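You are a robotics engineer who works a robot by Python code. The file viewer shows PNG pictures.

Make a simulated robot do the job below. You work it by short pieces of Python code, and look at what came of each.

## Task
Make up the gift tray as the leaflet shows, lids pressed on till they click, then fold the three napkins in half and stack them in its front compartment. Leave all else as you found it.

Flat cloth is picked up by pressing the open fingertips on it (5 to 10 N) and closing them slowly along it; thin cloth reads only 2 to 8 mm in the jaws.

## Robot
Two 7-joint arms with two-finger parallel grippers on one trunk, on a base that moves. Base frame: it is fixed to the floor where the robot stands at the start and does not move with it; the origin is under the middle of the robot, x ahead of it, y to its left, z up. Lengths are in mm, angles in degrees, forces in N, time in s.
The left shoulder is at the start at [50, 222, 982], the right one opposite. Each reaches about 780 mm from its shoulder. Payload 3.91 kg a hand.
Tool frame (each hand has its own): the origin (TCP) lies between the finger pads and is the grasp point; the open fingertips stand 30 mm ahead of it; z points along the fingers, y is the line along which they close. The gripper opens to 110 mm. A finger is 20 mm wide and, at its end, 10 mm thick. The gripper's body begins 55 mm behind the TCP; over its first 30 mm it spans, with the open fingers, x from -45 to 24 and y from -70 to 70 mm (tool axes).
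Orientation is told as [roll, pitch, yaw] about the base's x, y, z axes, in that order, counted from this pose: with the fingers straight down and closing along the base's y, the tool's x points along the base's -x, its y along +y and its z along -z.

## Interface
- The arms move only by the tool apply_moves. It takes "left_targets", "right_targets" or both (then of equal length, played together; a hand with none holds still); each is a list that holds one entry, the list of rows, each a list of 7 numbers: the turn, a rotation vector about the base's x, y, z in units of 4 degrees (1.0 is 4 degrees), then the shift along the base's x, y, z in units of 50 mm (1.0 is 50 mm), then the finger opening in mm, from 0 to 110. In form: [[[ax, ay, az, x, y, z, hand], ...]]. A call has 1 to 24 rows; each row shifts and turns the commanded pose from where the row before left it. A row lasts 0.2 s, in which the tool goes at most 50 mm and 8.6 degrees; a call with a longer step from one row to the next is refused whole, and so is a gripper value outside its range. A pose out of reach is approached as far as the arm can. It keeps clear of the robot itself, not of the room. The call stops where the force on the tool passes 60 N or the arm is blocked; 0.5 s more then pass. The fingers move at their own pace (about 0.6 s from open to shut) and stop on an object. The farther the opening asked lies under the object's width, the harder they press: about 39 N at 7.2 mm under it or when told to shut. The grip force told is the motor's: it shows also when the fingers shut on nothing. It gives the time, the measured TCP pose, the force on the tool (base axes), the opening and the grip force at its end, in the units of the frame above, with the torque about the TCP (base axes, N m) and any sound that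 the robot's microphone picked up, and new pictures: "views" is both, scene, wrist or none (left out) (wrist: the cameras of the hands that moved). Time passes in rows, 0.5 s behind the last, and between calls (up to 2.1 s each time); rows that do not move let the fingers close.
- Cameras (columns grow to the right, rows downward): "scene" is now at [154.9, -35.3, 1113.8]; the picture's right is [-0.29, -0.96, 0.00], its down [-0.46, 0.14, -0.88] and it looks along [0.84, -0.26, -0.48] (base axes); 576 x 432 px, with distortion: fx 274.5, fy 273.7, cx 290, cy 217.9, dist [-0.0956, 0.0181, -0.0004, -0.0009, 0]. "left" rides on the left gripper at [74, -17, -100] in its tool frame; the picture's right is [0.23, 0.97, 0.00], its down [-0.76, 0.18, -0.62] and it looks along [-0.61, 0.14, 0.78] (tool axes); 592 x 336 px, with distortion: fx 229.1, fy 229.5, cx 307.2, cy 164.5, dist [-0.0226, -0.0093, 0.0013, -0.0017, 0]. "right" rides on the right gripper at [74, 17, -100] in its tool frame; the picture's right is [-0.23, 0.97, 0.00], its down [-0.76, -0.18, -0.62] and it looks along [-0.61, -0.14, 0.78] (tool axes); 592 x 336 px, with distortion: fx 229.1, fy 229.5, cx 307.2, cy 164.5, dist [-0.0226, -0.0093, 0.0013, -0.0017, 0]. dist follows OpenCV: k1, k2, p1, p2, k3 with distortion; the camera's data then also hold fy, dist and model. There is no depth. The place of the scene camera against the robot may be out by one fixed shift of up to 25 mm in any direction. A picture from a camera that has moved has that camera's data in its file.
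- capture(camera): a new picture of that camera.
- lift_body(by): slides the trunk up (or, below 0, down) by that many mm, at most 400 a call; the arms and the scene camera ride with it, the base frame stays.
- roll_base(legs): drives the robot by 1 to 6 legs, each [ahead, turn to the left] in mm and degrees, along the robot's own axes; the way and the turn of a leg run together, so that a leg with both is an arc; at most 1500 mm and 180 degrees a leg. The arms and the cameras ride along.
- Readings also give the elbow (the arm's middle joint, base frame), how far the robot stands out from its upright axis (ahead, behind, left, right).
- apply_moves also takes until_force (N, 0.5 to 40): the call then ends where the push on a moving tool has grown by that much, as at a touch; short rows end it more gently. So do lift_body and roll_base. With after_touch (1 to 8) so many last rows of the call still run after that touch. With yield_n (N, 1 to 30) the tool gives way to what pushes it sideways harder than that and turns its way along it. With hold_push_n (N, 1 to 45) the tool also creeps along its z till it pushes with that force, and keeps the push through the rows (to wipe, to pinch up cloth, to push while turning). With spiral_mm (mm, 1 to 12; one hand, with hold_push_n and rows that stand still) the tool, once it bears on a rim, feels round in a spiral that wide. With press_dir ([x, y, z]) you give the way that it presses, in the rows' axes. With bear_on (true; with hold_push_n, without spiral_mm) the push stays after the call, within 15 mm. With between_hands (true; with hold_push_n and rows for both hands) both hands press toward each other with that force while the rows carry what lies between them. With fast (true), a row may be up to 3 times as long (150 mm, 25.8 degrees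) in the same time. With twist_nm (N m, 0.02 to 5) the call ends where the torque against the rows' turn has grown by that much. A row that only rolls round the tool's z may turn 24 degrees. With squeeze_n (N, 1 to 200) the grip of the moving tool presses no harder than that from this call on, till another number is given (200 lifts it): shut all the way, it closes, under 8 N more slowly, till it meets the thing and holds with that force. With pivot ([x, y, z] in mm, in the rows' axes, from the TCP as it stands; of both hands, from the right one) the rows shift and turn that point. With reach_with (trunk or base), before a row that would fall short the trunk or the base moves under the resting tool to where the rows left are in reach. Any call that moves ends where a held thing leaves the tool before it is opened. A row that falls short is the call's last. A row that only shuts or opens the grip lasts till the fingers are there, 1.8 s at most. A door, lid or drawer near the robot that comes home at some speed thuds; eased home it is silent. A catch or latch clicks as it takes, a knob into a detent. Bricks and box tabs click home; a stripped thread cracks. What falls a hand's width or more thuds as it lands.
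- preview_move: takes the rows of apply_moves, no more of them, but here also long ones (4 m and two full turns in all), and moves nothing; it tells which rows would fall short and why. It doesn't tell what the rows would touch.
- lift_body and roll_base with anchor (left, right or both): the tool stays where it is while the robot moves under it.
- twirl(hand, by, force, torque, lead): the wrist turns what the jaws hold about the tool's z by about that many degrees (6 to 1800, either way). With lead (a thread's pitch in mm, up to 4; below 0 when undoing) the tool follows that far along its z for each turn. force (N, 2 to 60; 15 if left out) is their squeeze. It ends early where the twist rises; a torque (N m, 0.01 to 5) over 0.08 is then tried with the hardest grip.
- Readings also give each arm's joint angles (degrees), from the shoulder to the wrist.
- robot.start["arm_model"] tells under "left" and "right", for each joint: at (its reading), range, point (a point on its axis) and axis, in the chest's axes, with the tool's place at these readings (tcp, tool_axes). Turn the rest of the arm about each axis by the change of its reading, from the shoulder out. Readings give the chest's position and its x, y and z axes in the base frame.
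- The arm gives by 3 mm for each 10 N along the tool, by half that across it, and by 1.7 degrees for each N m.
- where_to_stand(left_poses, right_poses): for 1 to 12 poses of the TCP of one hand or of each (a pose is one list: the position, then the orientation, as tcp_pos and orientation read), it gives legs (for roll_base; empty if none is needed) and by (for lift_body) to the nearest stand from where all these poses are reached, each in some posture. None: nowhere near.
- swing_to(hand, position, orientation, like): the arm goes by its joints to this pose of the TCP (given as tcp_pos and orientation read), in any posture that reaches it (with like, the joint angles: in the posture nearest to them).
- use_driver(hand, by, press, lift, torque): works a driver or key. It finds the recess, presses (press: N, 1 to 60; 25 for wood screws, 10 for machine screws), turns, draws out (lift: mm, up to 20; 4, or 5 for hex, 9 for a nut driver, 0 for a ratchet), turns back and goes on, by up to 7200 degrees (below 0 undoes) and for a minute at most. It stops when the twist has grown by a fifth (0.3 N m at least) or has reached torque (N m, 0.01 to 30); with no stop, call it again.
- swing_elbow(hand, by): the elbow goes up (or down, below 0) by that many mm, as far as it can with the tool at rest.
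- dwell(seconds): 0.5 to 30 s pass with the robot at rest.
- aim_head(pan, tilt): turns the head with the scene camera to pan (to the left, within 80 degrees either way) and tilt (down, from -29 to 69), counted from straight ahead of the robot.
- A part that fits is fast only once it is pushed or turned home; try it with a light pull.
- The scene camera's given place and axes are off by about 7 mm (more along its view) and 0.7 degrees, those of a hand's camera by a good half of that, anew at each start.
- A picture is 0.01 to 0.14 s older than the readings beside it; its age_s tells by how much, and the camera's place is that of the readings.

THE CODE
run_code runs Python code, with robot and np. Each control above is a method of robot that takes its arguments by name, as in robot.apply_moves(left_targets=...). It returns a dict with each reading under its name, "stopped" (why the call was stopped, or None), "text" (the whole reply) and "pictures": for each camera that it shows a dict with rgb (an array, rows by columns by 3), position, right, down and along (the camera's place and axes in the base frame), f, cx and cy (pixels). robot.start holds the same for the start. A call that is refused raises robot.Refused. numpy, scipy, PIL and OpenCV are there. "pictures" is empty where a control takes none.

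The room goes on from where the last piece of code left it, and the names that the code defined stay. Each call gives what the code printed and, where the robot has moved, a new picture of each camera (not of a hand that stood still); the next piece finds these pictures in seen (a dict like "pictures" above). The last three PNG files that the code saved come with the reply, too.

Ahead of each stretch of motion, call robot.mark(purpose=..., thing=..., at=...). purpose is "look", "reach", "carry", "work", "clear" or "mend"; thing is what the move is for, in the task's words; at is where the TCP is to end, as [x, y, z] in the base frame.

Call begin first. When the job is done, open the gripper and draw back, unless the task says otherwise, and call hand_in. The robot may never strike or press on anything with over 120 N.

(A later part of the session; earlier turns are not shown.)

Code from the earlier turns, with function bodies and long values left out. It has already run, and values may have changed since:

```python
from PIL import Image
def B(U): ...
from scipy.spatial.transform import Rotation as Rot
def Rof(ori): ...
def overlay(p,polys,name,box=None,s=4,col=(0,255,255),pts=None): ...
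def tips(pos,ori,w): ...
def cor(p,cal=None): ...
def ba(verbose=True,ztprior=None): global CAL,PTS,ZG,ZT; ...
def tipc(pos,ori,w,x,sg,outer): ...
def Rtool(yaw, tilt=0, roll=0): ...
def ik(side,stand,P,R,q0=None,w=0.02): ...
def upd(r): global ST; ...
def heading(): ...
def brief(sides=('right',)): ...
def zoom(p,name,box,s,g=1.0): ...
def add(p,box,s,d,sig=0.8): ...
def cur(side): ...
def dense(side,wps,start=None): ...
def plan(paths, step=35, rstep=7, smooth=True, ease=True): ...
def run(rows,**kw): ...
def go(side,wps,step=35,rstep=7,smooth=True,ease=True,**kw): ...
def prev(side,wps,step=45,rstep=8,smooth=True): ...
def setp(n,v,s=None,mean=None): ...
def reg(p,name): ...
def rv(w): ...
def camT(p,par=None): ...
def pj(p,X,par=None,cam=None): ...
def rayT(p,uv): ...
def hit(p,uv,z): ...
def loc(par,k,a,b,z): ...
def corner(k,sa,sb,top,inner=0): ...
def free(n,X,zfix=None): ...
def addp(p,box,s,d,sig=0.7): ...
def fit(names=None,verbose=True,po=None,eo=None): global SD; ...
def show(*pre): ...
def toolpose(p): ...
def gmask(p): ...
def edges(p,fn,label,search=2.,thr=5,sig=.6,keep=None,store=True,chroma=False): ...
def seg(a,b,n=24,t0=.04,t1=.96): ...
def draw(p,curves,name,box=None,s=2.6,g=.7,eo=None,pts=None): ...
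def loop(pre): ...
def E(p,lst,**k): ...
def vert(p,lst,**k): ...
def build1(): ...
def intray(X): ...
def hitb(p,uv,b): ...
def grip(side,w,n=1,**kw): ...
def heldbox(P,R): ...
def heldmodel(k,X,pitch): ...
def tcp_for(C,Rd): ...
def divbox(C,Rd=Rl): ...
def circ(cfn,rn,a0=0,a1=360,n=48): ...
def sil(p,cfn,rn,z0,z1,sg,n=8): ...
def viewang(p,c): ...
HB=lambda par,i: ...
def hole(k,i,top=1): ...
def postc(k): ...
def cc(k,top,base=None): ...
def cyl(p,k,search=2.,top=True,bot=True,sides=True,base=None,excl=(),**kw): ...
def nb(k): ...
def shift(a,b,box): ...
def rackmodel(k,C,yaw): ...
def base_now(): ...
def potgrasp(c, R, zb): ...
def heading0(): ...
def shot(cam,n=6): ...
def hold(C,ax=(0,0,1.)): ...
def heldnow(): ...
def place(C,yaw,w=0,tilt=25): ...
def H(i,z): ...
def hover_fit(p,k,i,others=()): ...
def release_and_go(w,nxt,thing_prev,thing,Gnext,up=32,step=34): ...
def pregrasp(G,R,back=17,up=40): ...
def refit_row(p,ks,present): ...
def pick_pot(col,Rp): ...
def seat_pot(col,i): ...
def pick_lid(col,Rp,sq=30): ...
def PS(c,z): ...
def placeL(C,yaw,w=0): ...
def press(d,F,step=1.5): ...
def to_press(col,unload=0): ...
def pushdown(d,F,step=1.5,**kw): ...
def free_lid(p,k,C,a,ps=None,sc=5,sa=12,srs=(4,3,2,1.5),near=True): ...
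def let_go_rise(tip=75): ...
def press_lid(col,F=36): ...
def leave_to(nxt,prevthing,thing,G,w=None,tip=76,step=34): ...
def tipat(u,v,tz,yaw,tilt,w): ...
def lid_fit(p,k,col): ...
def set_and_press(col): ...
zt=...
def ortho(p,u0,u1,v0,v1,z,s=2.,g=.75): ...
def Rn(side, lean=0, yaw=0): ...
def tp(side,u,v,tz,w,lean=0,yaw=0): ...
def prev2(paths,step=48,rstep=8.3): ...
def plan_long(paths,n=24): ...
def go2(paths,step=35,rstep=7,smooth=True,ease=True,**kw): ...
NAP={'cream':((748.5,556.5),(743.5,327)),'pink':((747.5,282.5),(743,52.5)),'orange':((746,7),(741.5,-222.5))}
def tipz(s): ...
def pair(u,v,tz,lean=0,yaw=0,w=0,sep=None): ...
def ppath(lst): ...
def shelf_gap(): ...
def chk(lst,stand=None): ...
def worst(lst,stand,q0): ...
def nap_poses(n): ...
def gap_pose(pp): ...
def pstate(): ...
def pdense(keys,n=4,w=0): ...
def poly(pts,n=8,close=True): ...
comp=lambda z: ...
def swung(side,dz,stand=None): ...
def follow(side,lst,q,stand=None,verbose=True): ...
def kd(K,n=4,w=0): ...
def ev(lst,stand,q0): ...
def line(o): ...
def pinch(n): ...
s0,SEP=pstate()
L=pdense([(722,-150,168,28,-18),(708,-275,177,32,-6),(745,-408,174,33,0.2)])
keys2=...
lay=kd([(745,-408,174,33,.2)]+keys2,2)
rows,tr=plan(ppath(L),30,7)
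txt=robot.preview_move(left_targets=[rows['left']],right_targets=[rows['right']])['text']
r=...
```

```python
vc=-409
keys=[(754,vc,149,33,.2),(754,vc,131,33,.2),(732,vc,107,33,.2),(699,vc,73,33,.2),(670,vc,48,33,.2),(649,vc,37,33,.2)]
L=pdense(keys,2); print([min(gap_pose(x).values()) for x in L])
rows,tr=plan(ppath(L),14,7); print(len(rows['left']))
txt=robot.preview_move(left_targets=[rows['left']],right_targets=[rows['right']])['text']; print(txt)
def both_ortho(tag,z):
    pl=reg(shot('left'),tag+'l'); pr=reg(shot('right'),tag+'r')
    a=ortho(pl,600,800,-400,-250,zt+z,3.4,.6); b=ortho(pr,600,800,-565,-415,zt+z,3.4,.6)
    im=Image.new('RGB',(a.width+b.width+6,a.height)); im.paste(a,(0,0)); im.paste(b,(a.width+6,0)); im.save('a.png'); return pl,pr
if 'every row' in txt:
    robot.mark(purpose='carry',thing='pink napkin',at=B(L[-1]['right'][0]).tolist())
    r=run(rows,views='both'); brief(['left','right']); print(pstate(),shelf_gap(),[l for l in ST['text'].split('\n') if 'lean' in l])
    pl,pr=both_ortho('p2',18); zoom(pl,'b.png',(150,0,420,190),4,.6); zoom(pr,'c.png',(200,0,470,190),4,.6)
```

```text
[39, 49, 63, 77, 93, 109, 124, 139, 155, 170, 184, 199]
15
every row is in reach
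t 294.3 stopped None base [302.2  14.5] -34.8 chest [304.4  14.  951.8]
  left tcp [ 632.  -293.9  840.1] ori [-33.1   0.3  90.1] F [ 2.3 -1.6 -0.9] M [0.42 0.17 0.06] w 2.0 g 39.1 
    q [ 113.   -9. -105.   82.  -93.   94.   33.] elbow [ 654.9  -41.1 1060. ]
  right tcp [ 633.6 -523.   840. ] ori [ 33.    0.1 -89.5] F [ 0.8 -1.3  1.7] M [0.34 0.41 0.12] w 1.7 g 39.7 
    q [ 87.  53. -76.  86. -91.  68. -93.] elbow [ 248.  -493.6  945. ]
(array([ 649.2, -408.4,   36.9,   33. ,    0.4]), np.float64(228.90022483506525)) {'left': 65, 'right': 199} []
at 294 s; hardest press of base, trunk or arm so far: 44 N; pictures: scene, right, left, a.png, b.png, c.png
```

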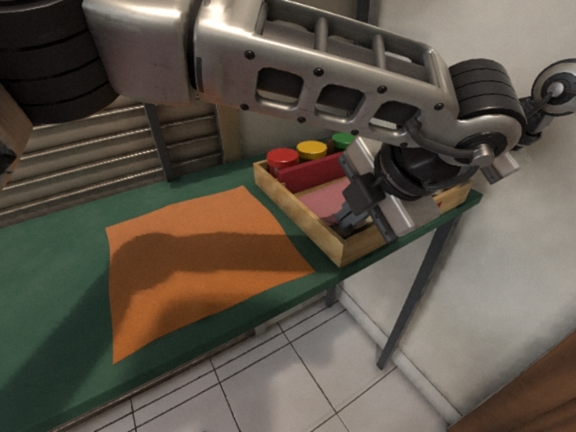

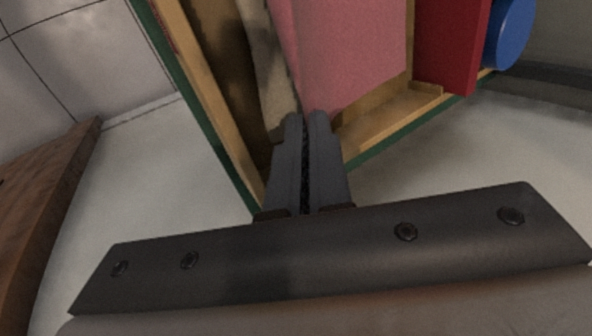

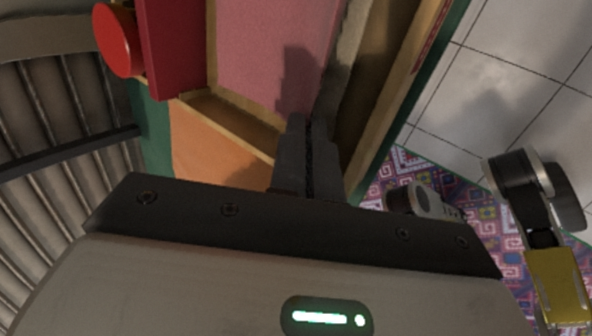

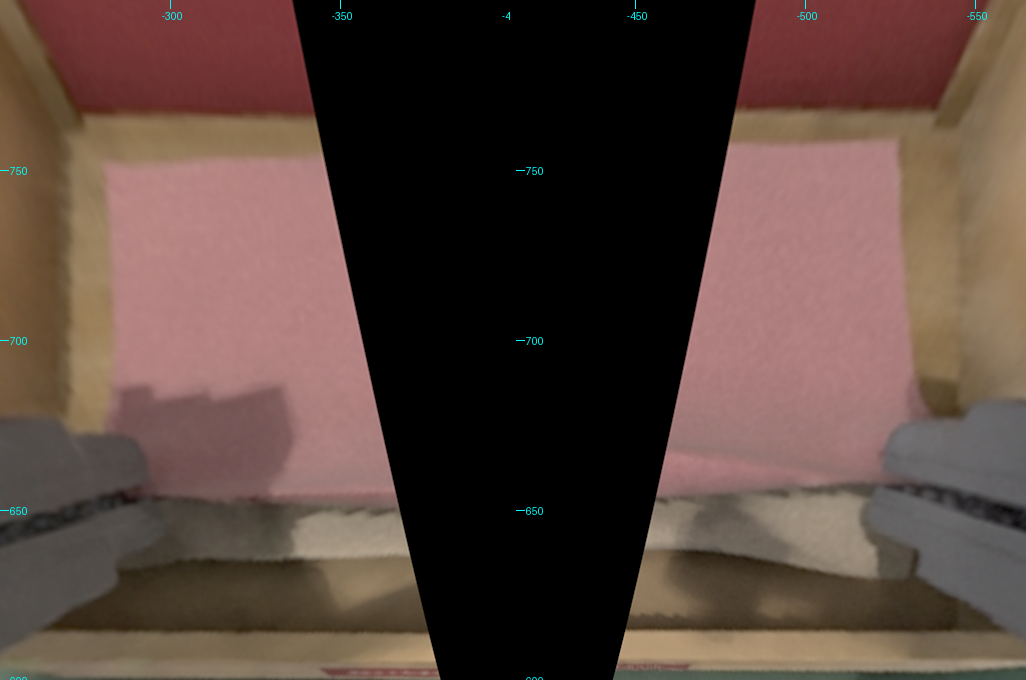

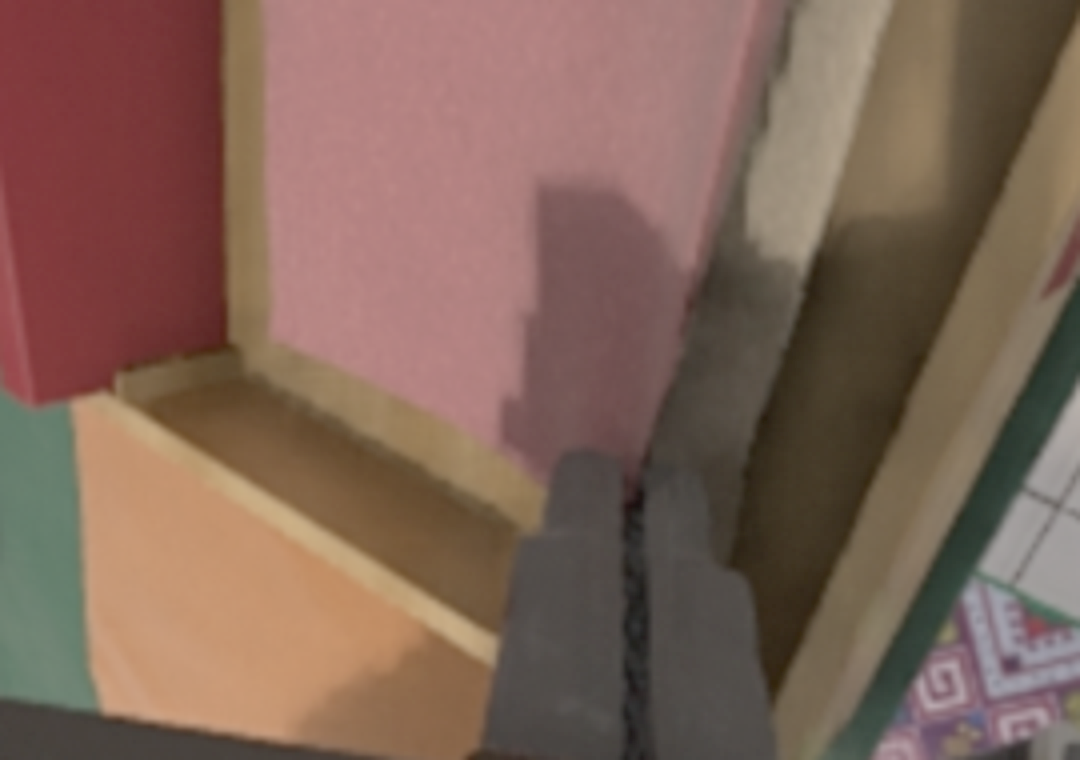

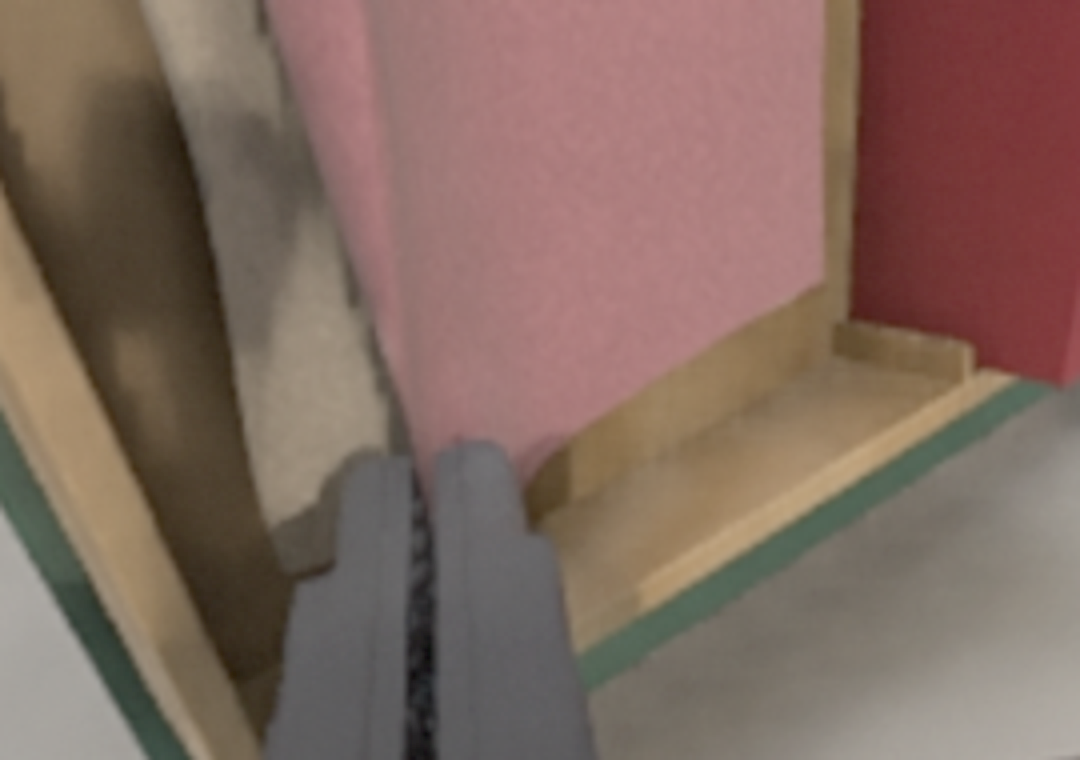

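```python
L=[pair(641,vc,50,33,.2,w=16),pair(640,vc+6,74,32,-.5,w=22)]+[pair(*k,w=w) for k,w in(((652,-370,94,27,-.5),32),((680,-285,92,16,-1),40),((715,-175,76,6,-1),40),((738,-115,62,1,-1),40),((743.7,-107.7,50,0,-1),40))]
print([min(gap_pose(x).values()) for x in L])
for s in('left','right'): follow(s,L,np.array(ST[s+'_joint angles'],float))
rows,tr=plan(ppath(L),30,7); print(len(rows['left']))
txt=robot.preview_move(left_targets=[rows['left']],right_targets=[rows['right']])['text']; print(txt)
if 'every row' in txt:
    robot.mark(purpose='clear',thing='pink napkin',at=B(L[1]['right'][0]).tolist())
    r=run({s:[[0,0,0,0,0,0,16]] for s in('left','right')})
    robot.mark(purpose='reach',thing='orange napkin',at=B(L[-1]['right'][0]).tolist())
    r=run(rows,views='both'); brief(['left','right']); print(pstate(),shelf_gap(),[l for l in ST['text'].split('\n') if 'lean' in l])
    ps=reg(shot('scene'),'o0s'); pl=reg(shot('left'),'o0l'); pr=reg(shot('right'),'o0r')
    a=ortho(pl,590,900,-120,50,zt+2,3.,.6); b=ortho(pr,590,900,-270,-100,zt+2,3.,.6)
    im=Image.new('RGB',(a.width+b.width+6,a.height)); im.paste(a,(0,0)); im.paste(b,(a.width+6,0)); im.save('b.png')
    c=pj(ps,[720,-406,zt+30])[0].astype(int); zoom(ps,'a.png',(c[0]-125,c[1]-75,c[0]+125,c[1]+85),4.2,.75)
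```

```text
[195, 177, 144, 106, 46, 28, 37]
  left err 0 margins [ 52  13  44  25  73  17 139] elbow vmin [ 650.  -42. 1066.] umax [ 752.  221. 1041.] first [ 650.  -42. 1066.] last [ 737.  293. 1008.]
  right err 0 margins [69 20 62 56 73 16 80] elbow vmin [ 241. -495.  950.] umax [ 479. -334. 1001.] first [ 241. -495.  950.] last [ 479. -334. 1001.]
14
every row is in reach
t 298.0 stopped None base [302.2  14.5] -34.8 chest [304.6  14.  951.1]
  left tcp [746.1   6.3 857.4] ori [ 0.3 -0.1 89. ] F [2.8 1.5 0.1] M [-0.02  0.47  0.13] w 38.8 g 0.0 
    q [111.  62. -95. 119. -74.  97.   1.] elbow [ 737.7  291.5 1007. ]
  right tcp [ 741.4 -222.2  857.6] ori [  0.   -0.3 -91.3] F [-0.8 -0.7  1.4] M [ 0.09 -0.14  0.07] w 38.8 g 0.1 
    q [100.  -3. -86.  58. -84.  99. -62.] elbow [ 478.9 -333.7 1003. ]
(array([ 743.7, -108. ,   49.5,   -0.2,   -1.1]), np.float64(228.7785859421673)) {'left': 93, 'right': 37} []
at 298 s; hardest press of base, trunk or arm so far: 44 N; pictures: scene, right, left, b.png, a.png
```

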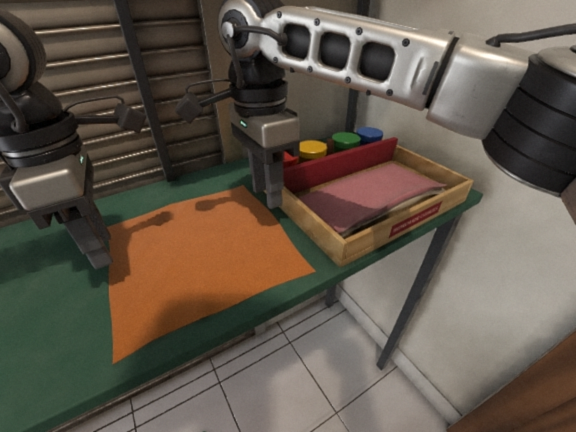

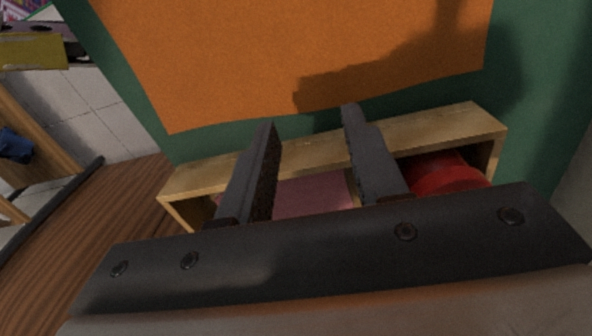

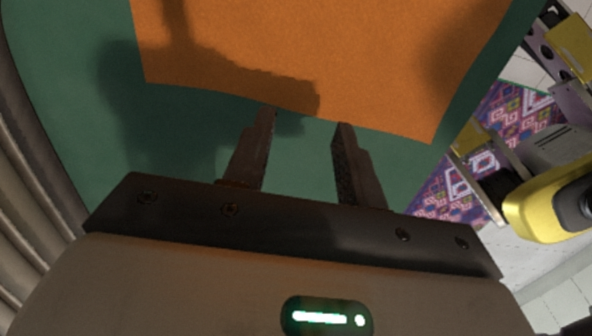

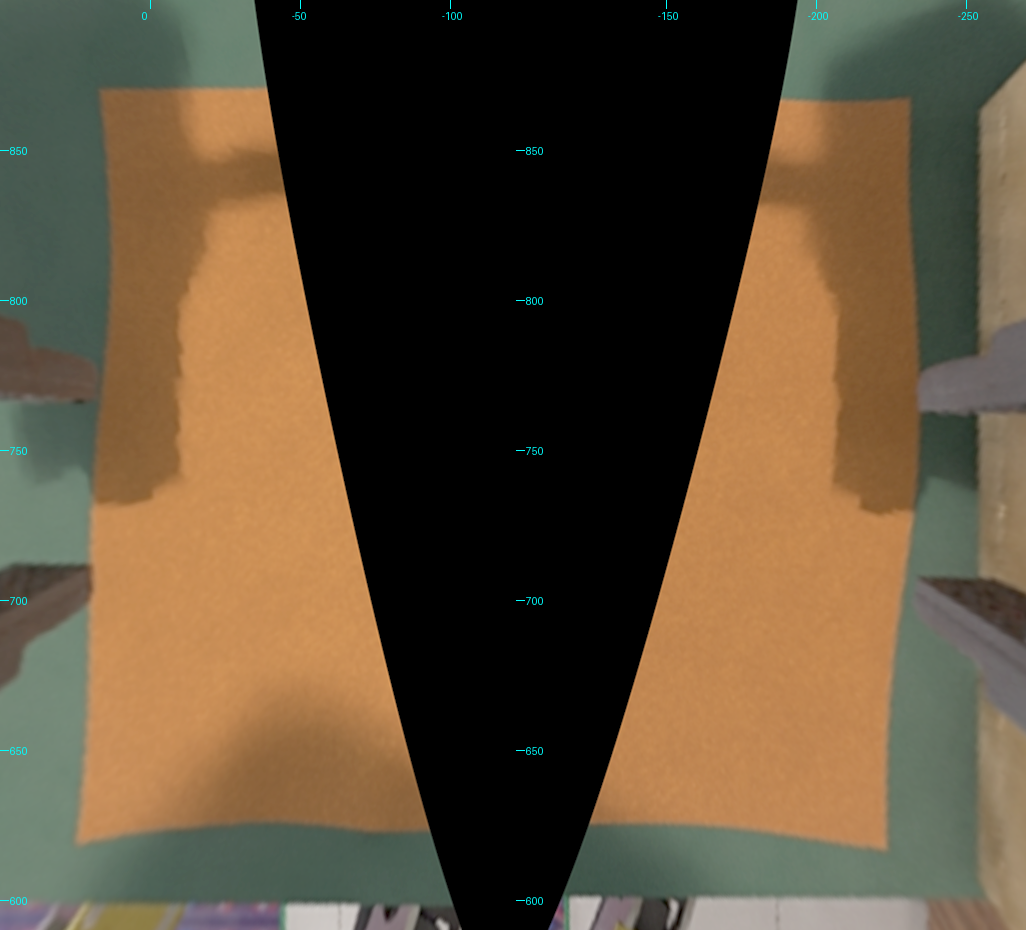

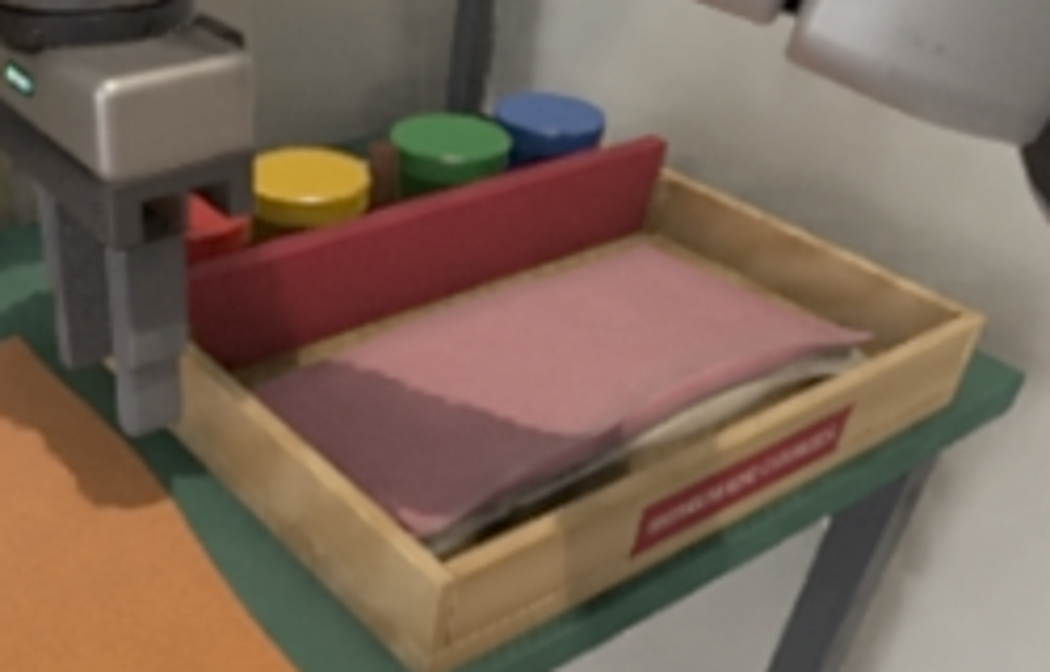

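```python
NAP['orange']=((745.0,7),(742.2,-222.3))
r=pinch('orange'); print([l for l in ST['text'].split('\n') if 'lean' in l])
```

```text
[744.9   7.1   6.5] [ 742.2 -222.6    5.8] None
t 304.3 stopped None base [302.2  14.5] -34.8 chest [303.9  14.1 953. ]
  left tcp [744.4   6.6 811.2] ori [-0.4  0.2 89. ] F [ 0.8 -1.   6.7] M [0.18 0.22 0.1 ] w 0.0 g 30.0 
    q [106.  63. -99. 122. -81.  91.   2.] elbow [738.4 296.  992. ]
  right tcp [ 741.7 -222.6  811.5] ori [  0.2   0.4 -90.9] F [-0.1 -1.8  7. ] M [ 0.28 -0.01  0.12] w 1.7 g 39.2 
    q [ 95.  -2. -88.  61. -86.  94. -61.] elbow [ 479.1 -341.   979. ]
  >> left_mean force: [0.49, -0.91, 6.23]
  >> right_mean force: [-1.44, -0.81, 6.31]
[744.6   6.5   3.2] [ 741.8 -222.4    3.5] (array([ 743.2, -108. ,    3.3,    0.3,   -0.7]), np.float64(228.89404996260038))
[]
at 304 s; hardest press of base, trunk or arm so far: 44 N; pictures: scene, right, left
```

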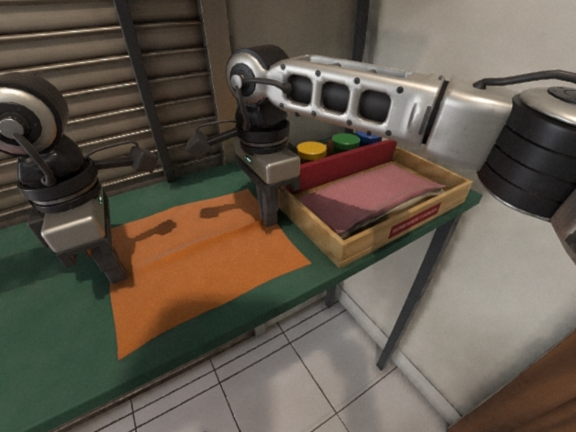

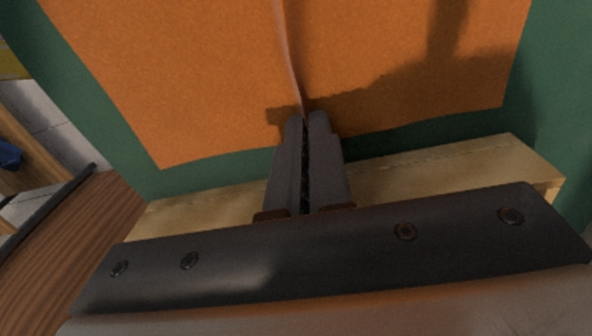

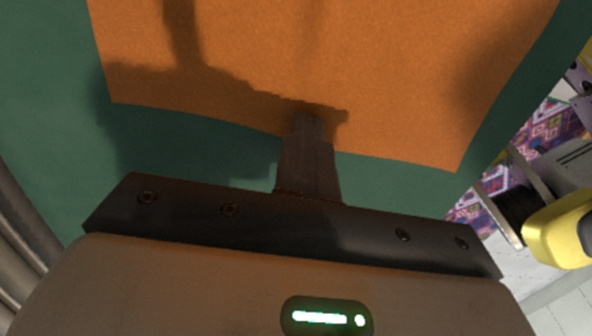

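```python
ps=reg(shot('scene'),'o1s'); pl=reg(shot('left'),'o1l'); pr=reg(shot('right'),'o1r')
zoom(pl,'a.png',(80,0,560,220),2.3,.55)
a=ortho(ps,590,900,-270,50,zt+2,3.,.7); a.save('b.png')
a=ortho(pl,590,900,-120,50,zt+2,3.,.6); b=ortho(pr,590,900,-270,-100,zt+2,3.,.6)
im=Image.new('RGB',(a.width+b.width+6,a.height)); im.paste(a,(0,0)); im.paste(b,(a.width+6,0)); im.save('c.png')
print(cur('left')[1].round(3))
```

```text
[[-0. -1.  0.]
 [-1.  0. -0.]
 [ 0. -0. -1.]]
at 304 s; hardest press of base, trunk or arm so far: 44 N; pictures: a.png, b.png, c.png
```

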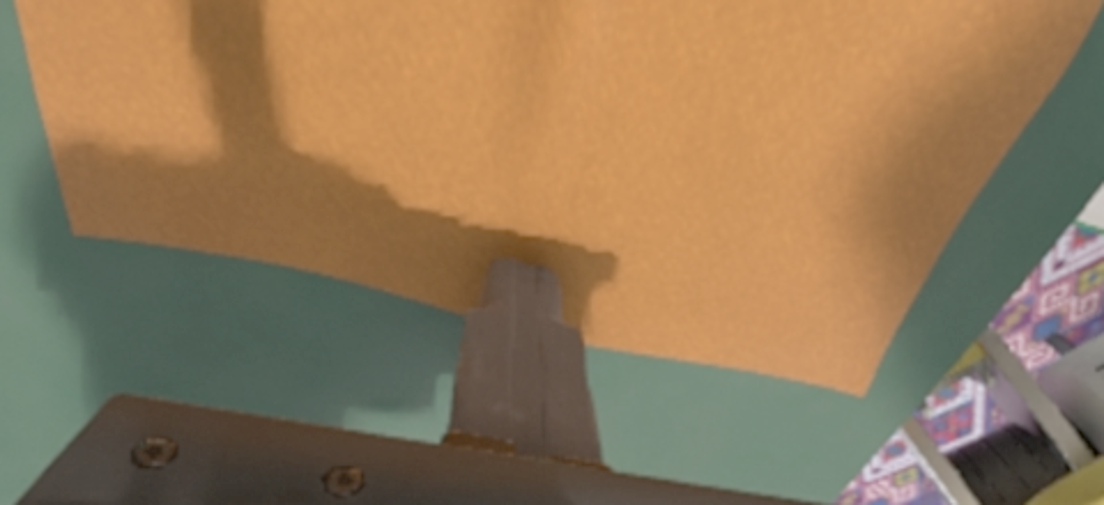

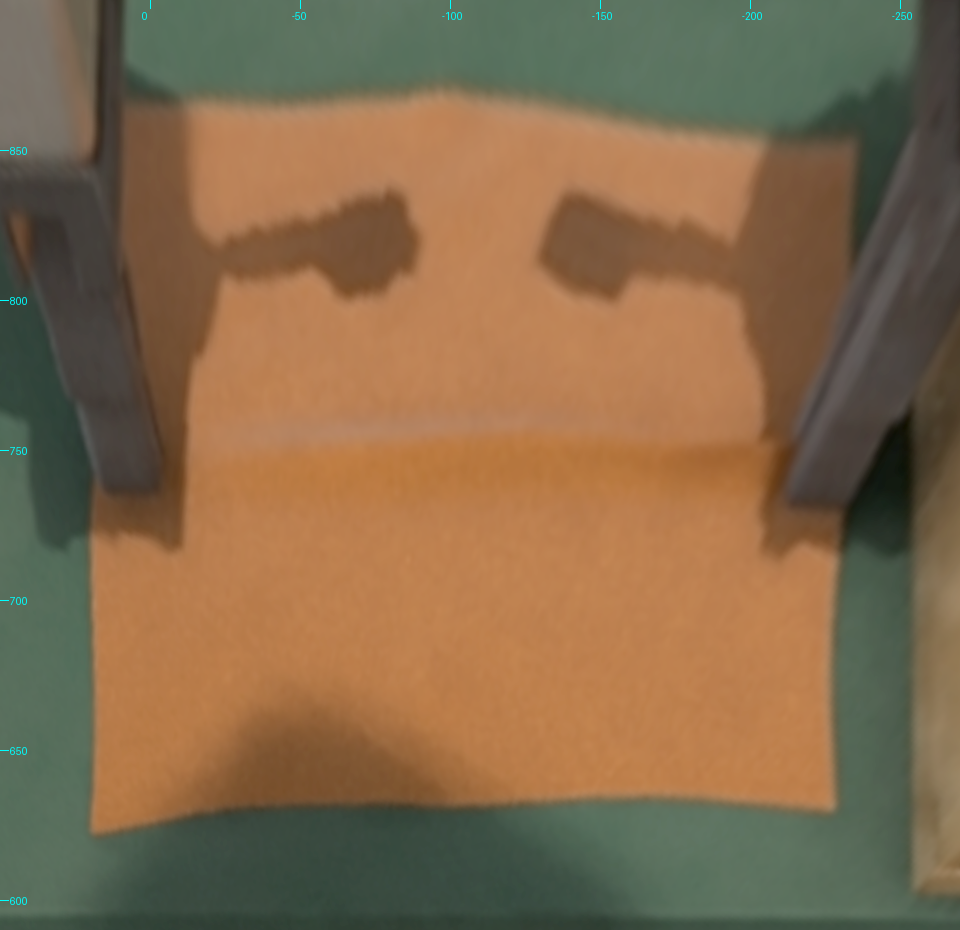

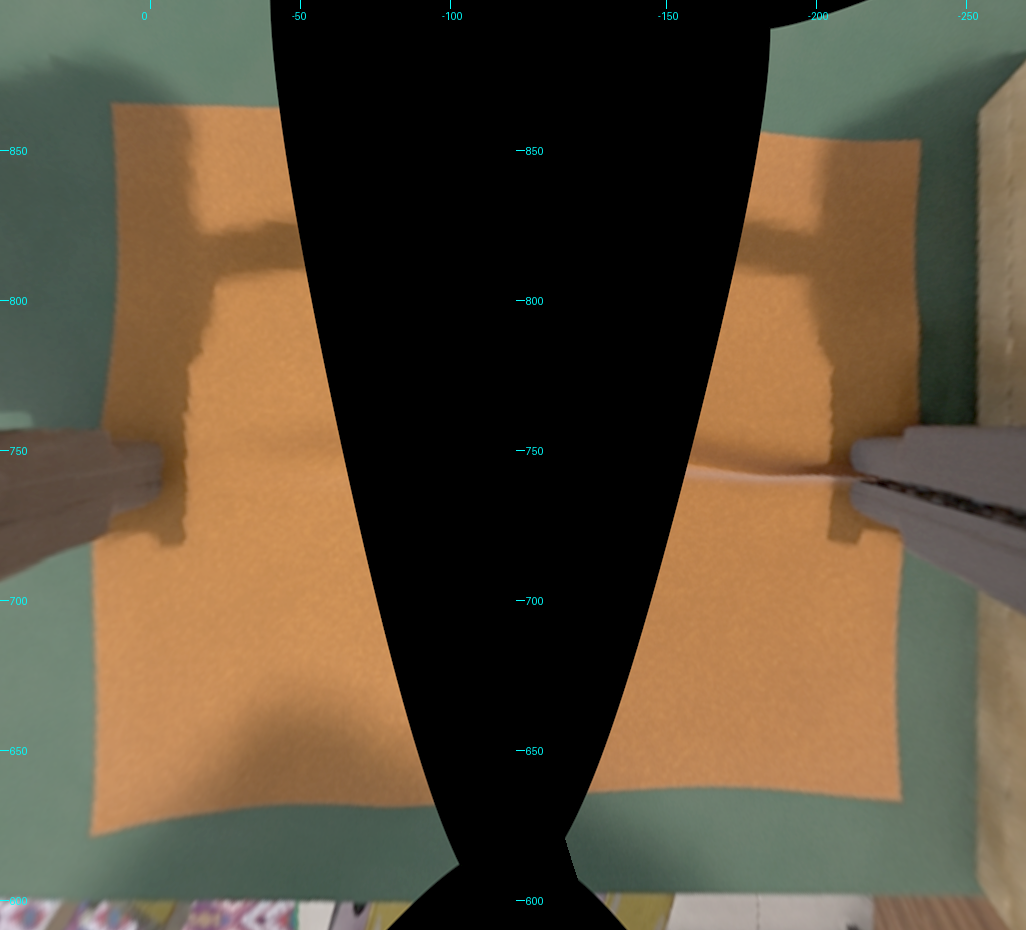

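```python
robot.mark(purpose='mend',thing='orange napkin',at=B(tp('left',743.8,6.5,3,0,0,-1)[0]).tolist())
def rows_to(side,wps):
    P,R=cur(side); out=[]
    for Pn,Rn_,w in wps:
        out.append(list(B(np.degrees(Rot.from_matrix(Rn_@R.T).as_rotvec()))/4)+list(B(Pn-P)/50)+[w]); P,R=Pn,Rn_
    return [[float(x) for x in r] for r in out]
r=run({'left':rows_to('left',[tp('left',744,6.5,13,0,0,-1),tp('left',743.8,6.5,14,0,0,-1),tp('left',743.8,6.5,13,40,0,-1),tp('left',743.8,6.5,7,40,0,-1)])})
print(tipz('left'),ST['left_width'],ST['right_width'])
rows=[[0,0,0,0,0,0,w] for w in (40,40,40,40,37,34,31,28,25,22,19,16,12,8,4,0,0)]
r=run({'left':rows},hold_push_n=8,squeeze_n=200,views='both'); brief(['left','right']); print(tipz('left'),tipz('right'),pstate())
pl=reg(shot('left'),'o2l'); pr=reg(shot('right'),'o2r')
a=ortho(pl,590,900,-120,50,zt+2,3.,.6); b=ortho(pr,590,900,-270,-100,zt+2,3.,.6)
im=Image.new('RGB',(a.width+b.width+6,a.height)); im.paste(a,(0,0)); im.paste(b,(a.width+6,0)); im.save('c.png')
```

```text
[743.4   7.1   4.1] 40.1 1.7
t 311.4 stopped None base [302.2  14.5] -34.8 chest [304.  14. 953.]
  left tcp [744.8   6.5 811.2] ori [ 0.1  0.  89.3] F [ 4.3 -0.3  7.8] M [-0.03  0.35  0.17] w 2.0 g 38.9 
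    q [106.  63. -98. 122. -81.  91.   2.] elbow [739.9 294.4 991. ]
  right tcp [ 741.7 -222.6  811.5] ori [  0.2   0.4 -90.9] F [-0.3 -1.4  6.9] M [ 0.27 -0.02  0.12] w 1.7 g 38.6 
    q [ 95.  -2. -88.  61. -86.  94. -61.] elbow [ 478.1 -341.3  979. ]
  >> left_mean force: [2.05, -0.35, 7.85]
  >> right_mean force: [-0.58, -1.51, 6.87]
[744.7   6.5   3.2] [ 741.8 -222.4    3.5] (array([ 743.2, -108. ,    3.3,    0.1,   -0.7]), np.float64(228.90240037263334))
at 311 s; hardest press of base, trunk or arm so far: 44 N; pictures: scene, c.png
```

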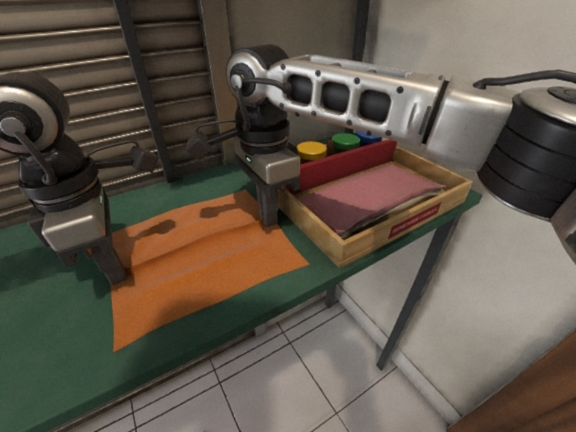

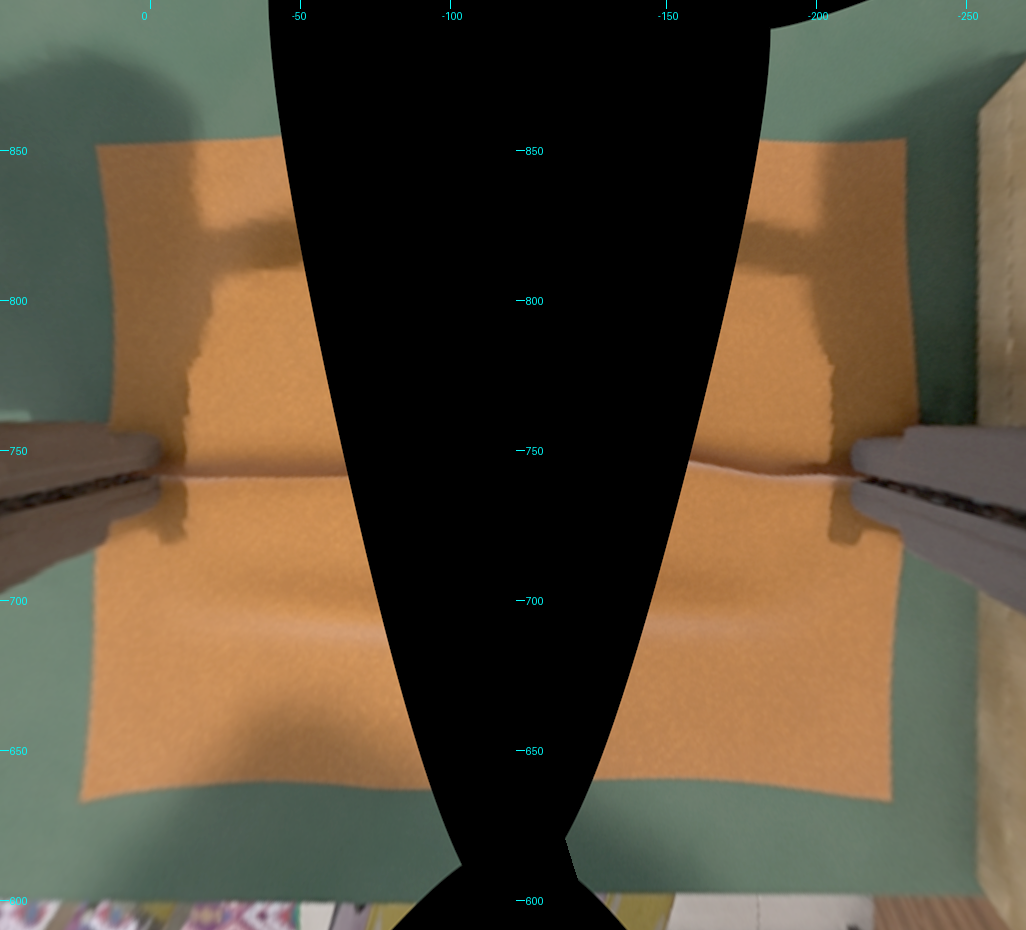

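```python
s0,SEP=pstate(); print(s0,SEP)
L1=pdense([(741,s0[1],55,8,s0[4]),(735,s0[1],110,19,s0[4]),(728,s0[1]-6,160,27,s0[4]),(716,-190,180,31,-1),(716,-300,182,32,0),(745,-408,179,33,.2)],3)
print([min(gap_pose(x).values()) for x in L1])
for s in('left','right'): follow(s,L1,np.array(ST[s+'_joint angles'],float))
rows,tr=plan(ppath(L1),23,5); print(len(rows['left']))
ok=len(rows['left'])<=24
txt=robot.preview_move(left_targets=[rows['left'][:24]],right_targets=[rows['right'][:24]])['text']; print(txt)
if ok and 'every row' in txt and min(min(gap_pose(x).values()) for x in L1)>25:
    robot.mark(purpose='carry',thing='orange napkin',at=B(L1[-1]['right'][0]).tolist())
    r=run(rows,views='both'); brief(['left','right']); print(pstate(),shelf_gap(),[l for l in ST['text'].split('\n') if 'lean' in l])
    ps=reg(shot('scene'),'o3s'); pl=reg(shot('left'),'o3l'); pr=reg(shot('right'),'o3r')
    rect=poly([[745,-283,zt+179],[745,-283,zt+66],[745,-533,zt+66],[745,-533,zt+179]],close=False)
    c=pj(ps,[720,-406,zt+80])[0].astype(int)
    draw(ps,[rect,comp(43.4)],'a.png',(c[0]-130,c[1]-115,c[0]+130,c[1]+125),4,.7,eo=[])
    draw(pl,[rect,comp(43.4)],'b.png',(230,0,500,190),4,.6,eo=[])
    draw(pr,[rect,comp(43.4)],'c.png',(110,0,380,190),4,.6,eo=[])
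```

```text
[ 743.2 -108.     3.3    0.1   -0.7] 228.90240037263334
[62, 49, 47, 58, 60, 46, 47, 54, 59, 58, 59, 60, 61, 61, 59, 53, 45, 36]
  left err 0 margins [ 42  19  50  15  71   5 151] elbow vmin [ 661.  -11. 1099.] umax [ 738.  294. 1001.] first [ 738.  294. 1001.] last [ 661.  -11. 1099.]
  right err 0 margins [63 24 61 44 72 22 69] elbow vmin [ 343. -460. 1019.] umax [ 471. -351.  992.] first [ 471. -351.  992.] last [ 375. -441. 1023.]
22
every row is in reach
t 316.3 stopped None base [302.2  14.5] -34.8 chest [304.4  14.  952.9]
  left tcp [ 727.4 -293.   978.5] ori [-32.8  -0.2  90.1] F [ 2.3 -0.1 -1.5] M [0.06 0.27 0.12] w 2.0 g 39.5 
    q [ 124.   -4. -104.   63.  -86.   97.    6.] elbow [ 651.7   -7.5 1114. ]
  right tcp [ 730.  -522.4  979.1] ori [ 32.8  -0.4 -89.9] F [-0.4  1.7  1.6] M [-0.07  0.31  0.03] w 1.7 g 39.0 
    q [ 103.   26.  -73.   47.  -90.   82. -102.] elbow [ 375.2 -441.4 1022. ]
(array([ 745. , -407.7,  175.6,   32.8,    0.6]), np.float64(229.60679410728517)) {'left': 38, 'right': 35} []
at 317 s; hardest press of base, trunk or arm so far: 44 N; pictures: scene, right, left, a.png, b.png, c.png
```

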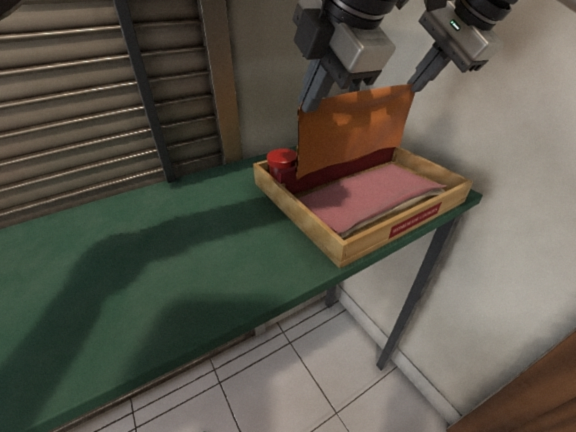

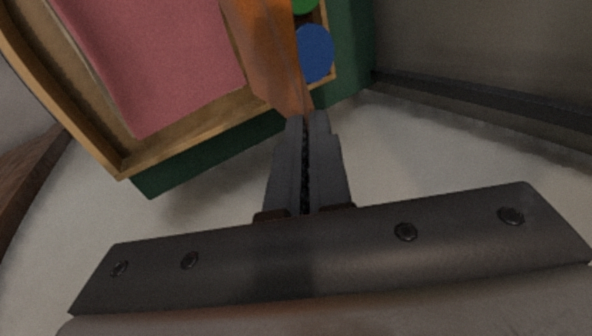

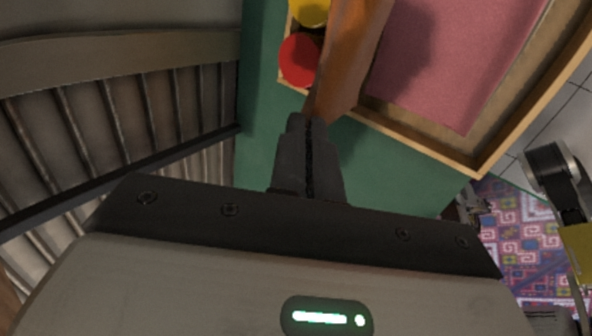

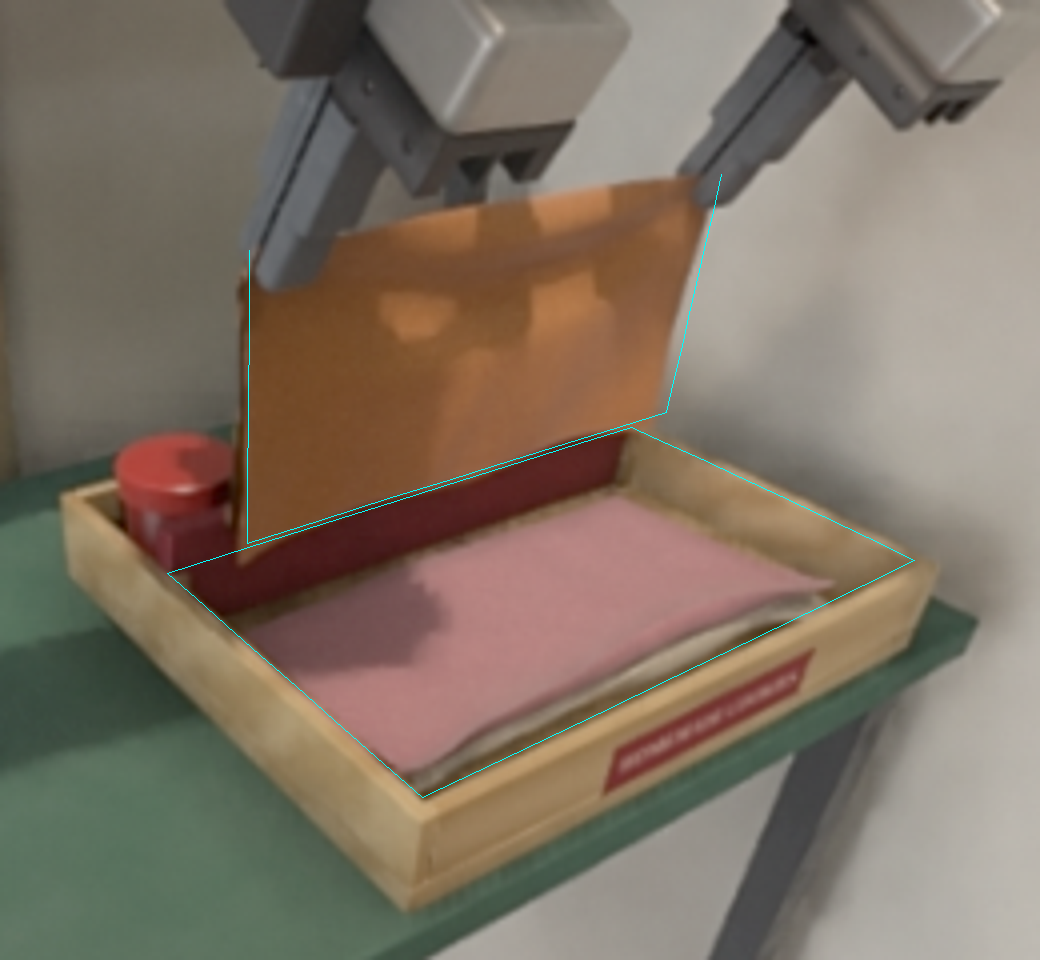

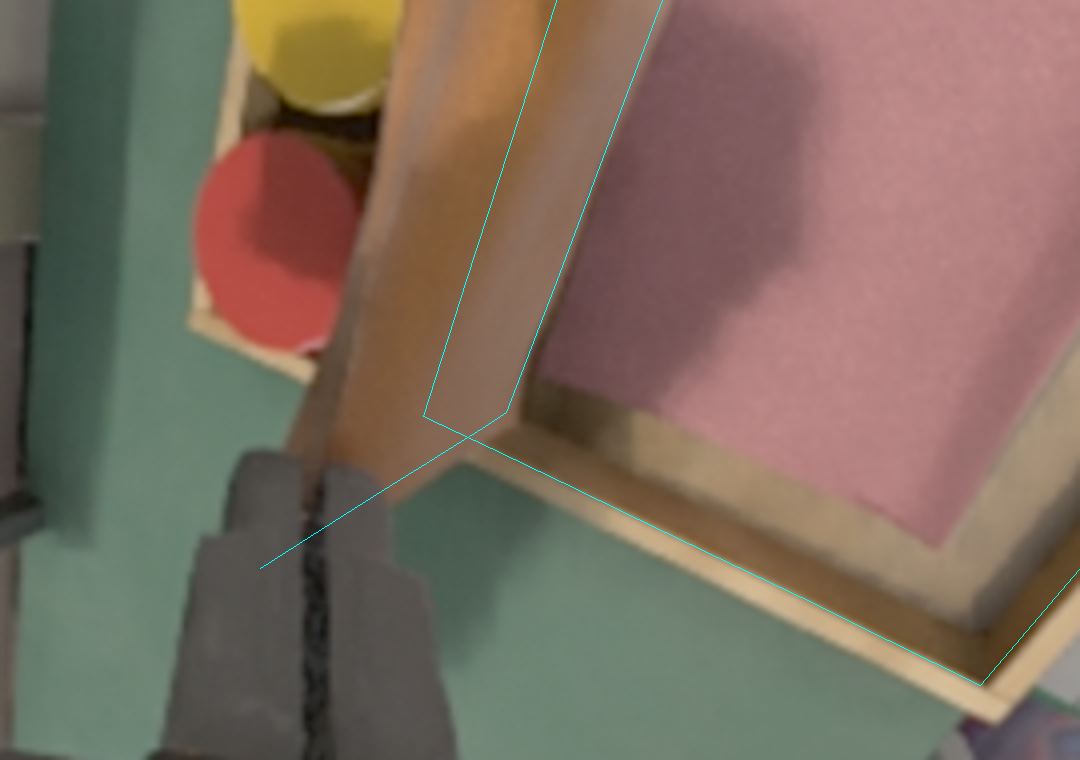

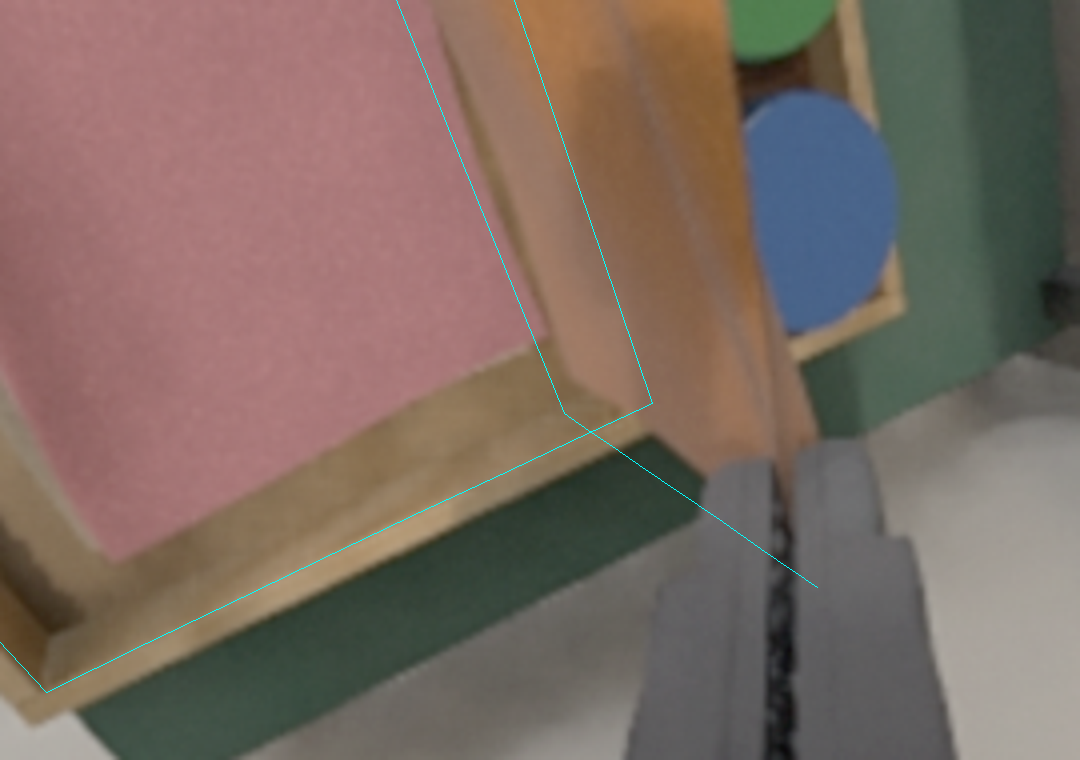

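```python
vc=-411
keys=[(755,vc,153,33,.2),(755,vc,135,33,.2),(733,vc,111,33,.2),(699,vc,77,33,.2),(670,vc,53,33,.2),(649,vc,43,33,.2)]
L=pdense(keys,2); print([min(gap_pose(x).values()) for x in L])
rows,tr=plan(ppath(L),14,7); print(len(rows['left']))
txt=robot.preview_move(left_targets=[rows['left']],right_targets=[rows['right']])['text']; print(txt)
if 'every row' in txt:
    robot.mark(purpose='carry',thing='orange napkin',at=B(L[-1]['right'][0]).tolist())
    r=run(rows,views='both'); brief(['left','right']); print(pstate(),shelf_gap(),[l for l in ST['text'].split('\n') if 'lean' in l])
    pl,pr=both_ortho('o4',22); zoom(pl,'b.png',(150,0,420,190),4,.6); zoom(pr,'c.png',(200,0,470,190),4,.6)
```

```text
[36, 47, 60, 74, 90, 105, 120, 136, 151, 166, 180, 194]
15
every row is in reach
t 320.6 stopped None base [302.2  14.5] -34.8 chest [304.4  14.  952.9]
  left tcp [ 632.6 -296.5  846.6] ori [-33.2   0.1  90.1] F [ 3.5 -1.5 -0.2] M [0.37 0.56 0.23] w 2.0 g 39.0 
    q [ 116.  -10. -107.   81.  -89.   92.   32.] elbow [ 646.6  -41.6 1073. ]
  right tcp [ 632.4 -525.6  845.6] ori [ 33.    0.1 -89.5] F [-0.5 -0.1  1.5] M [0.18 0.22 0.24] w 1.7 g 39.2 
    q [ 86.  53. -74.  86. -92.  70. -93.] elbow [ 248.  -493.6  944. ]
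(array([ 648.9, -411. ,   42.9,   33.1,   -0.1]), np.float64(228.91784525321344)) {'left': 66, 'right': 195} []
at 321 s; hardest press of base, trunk or arm so far: 44 N; pictures: scene, right, left, a.png, b.png, c.png
```

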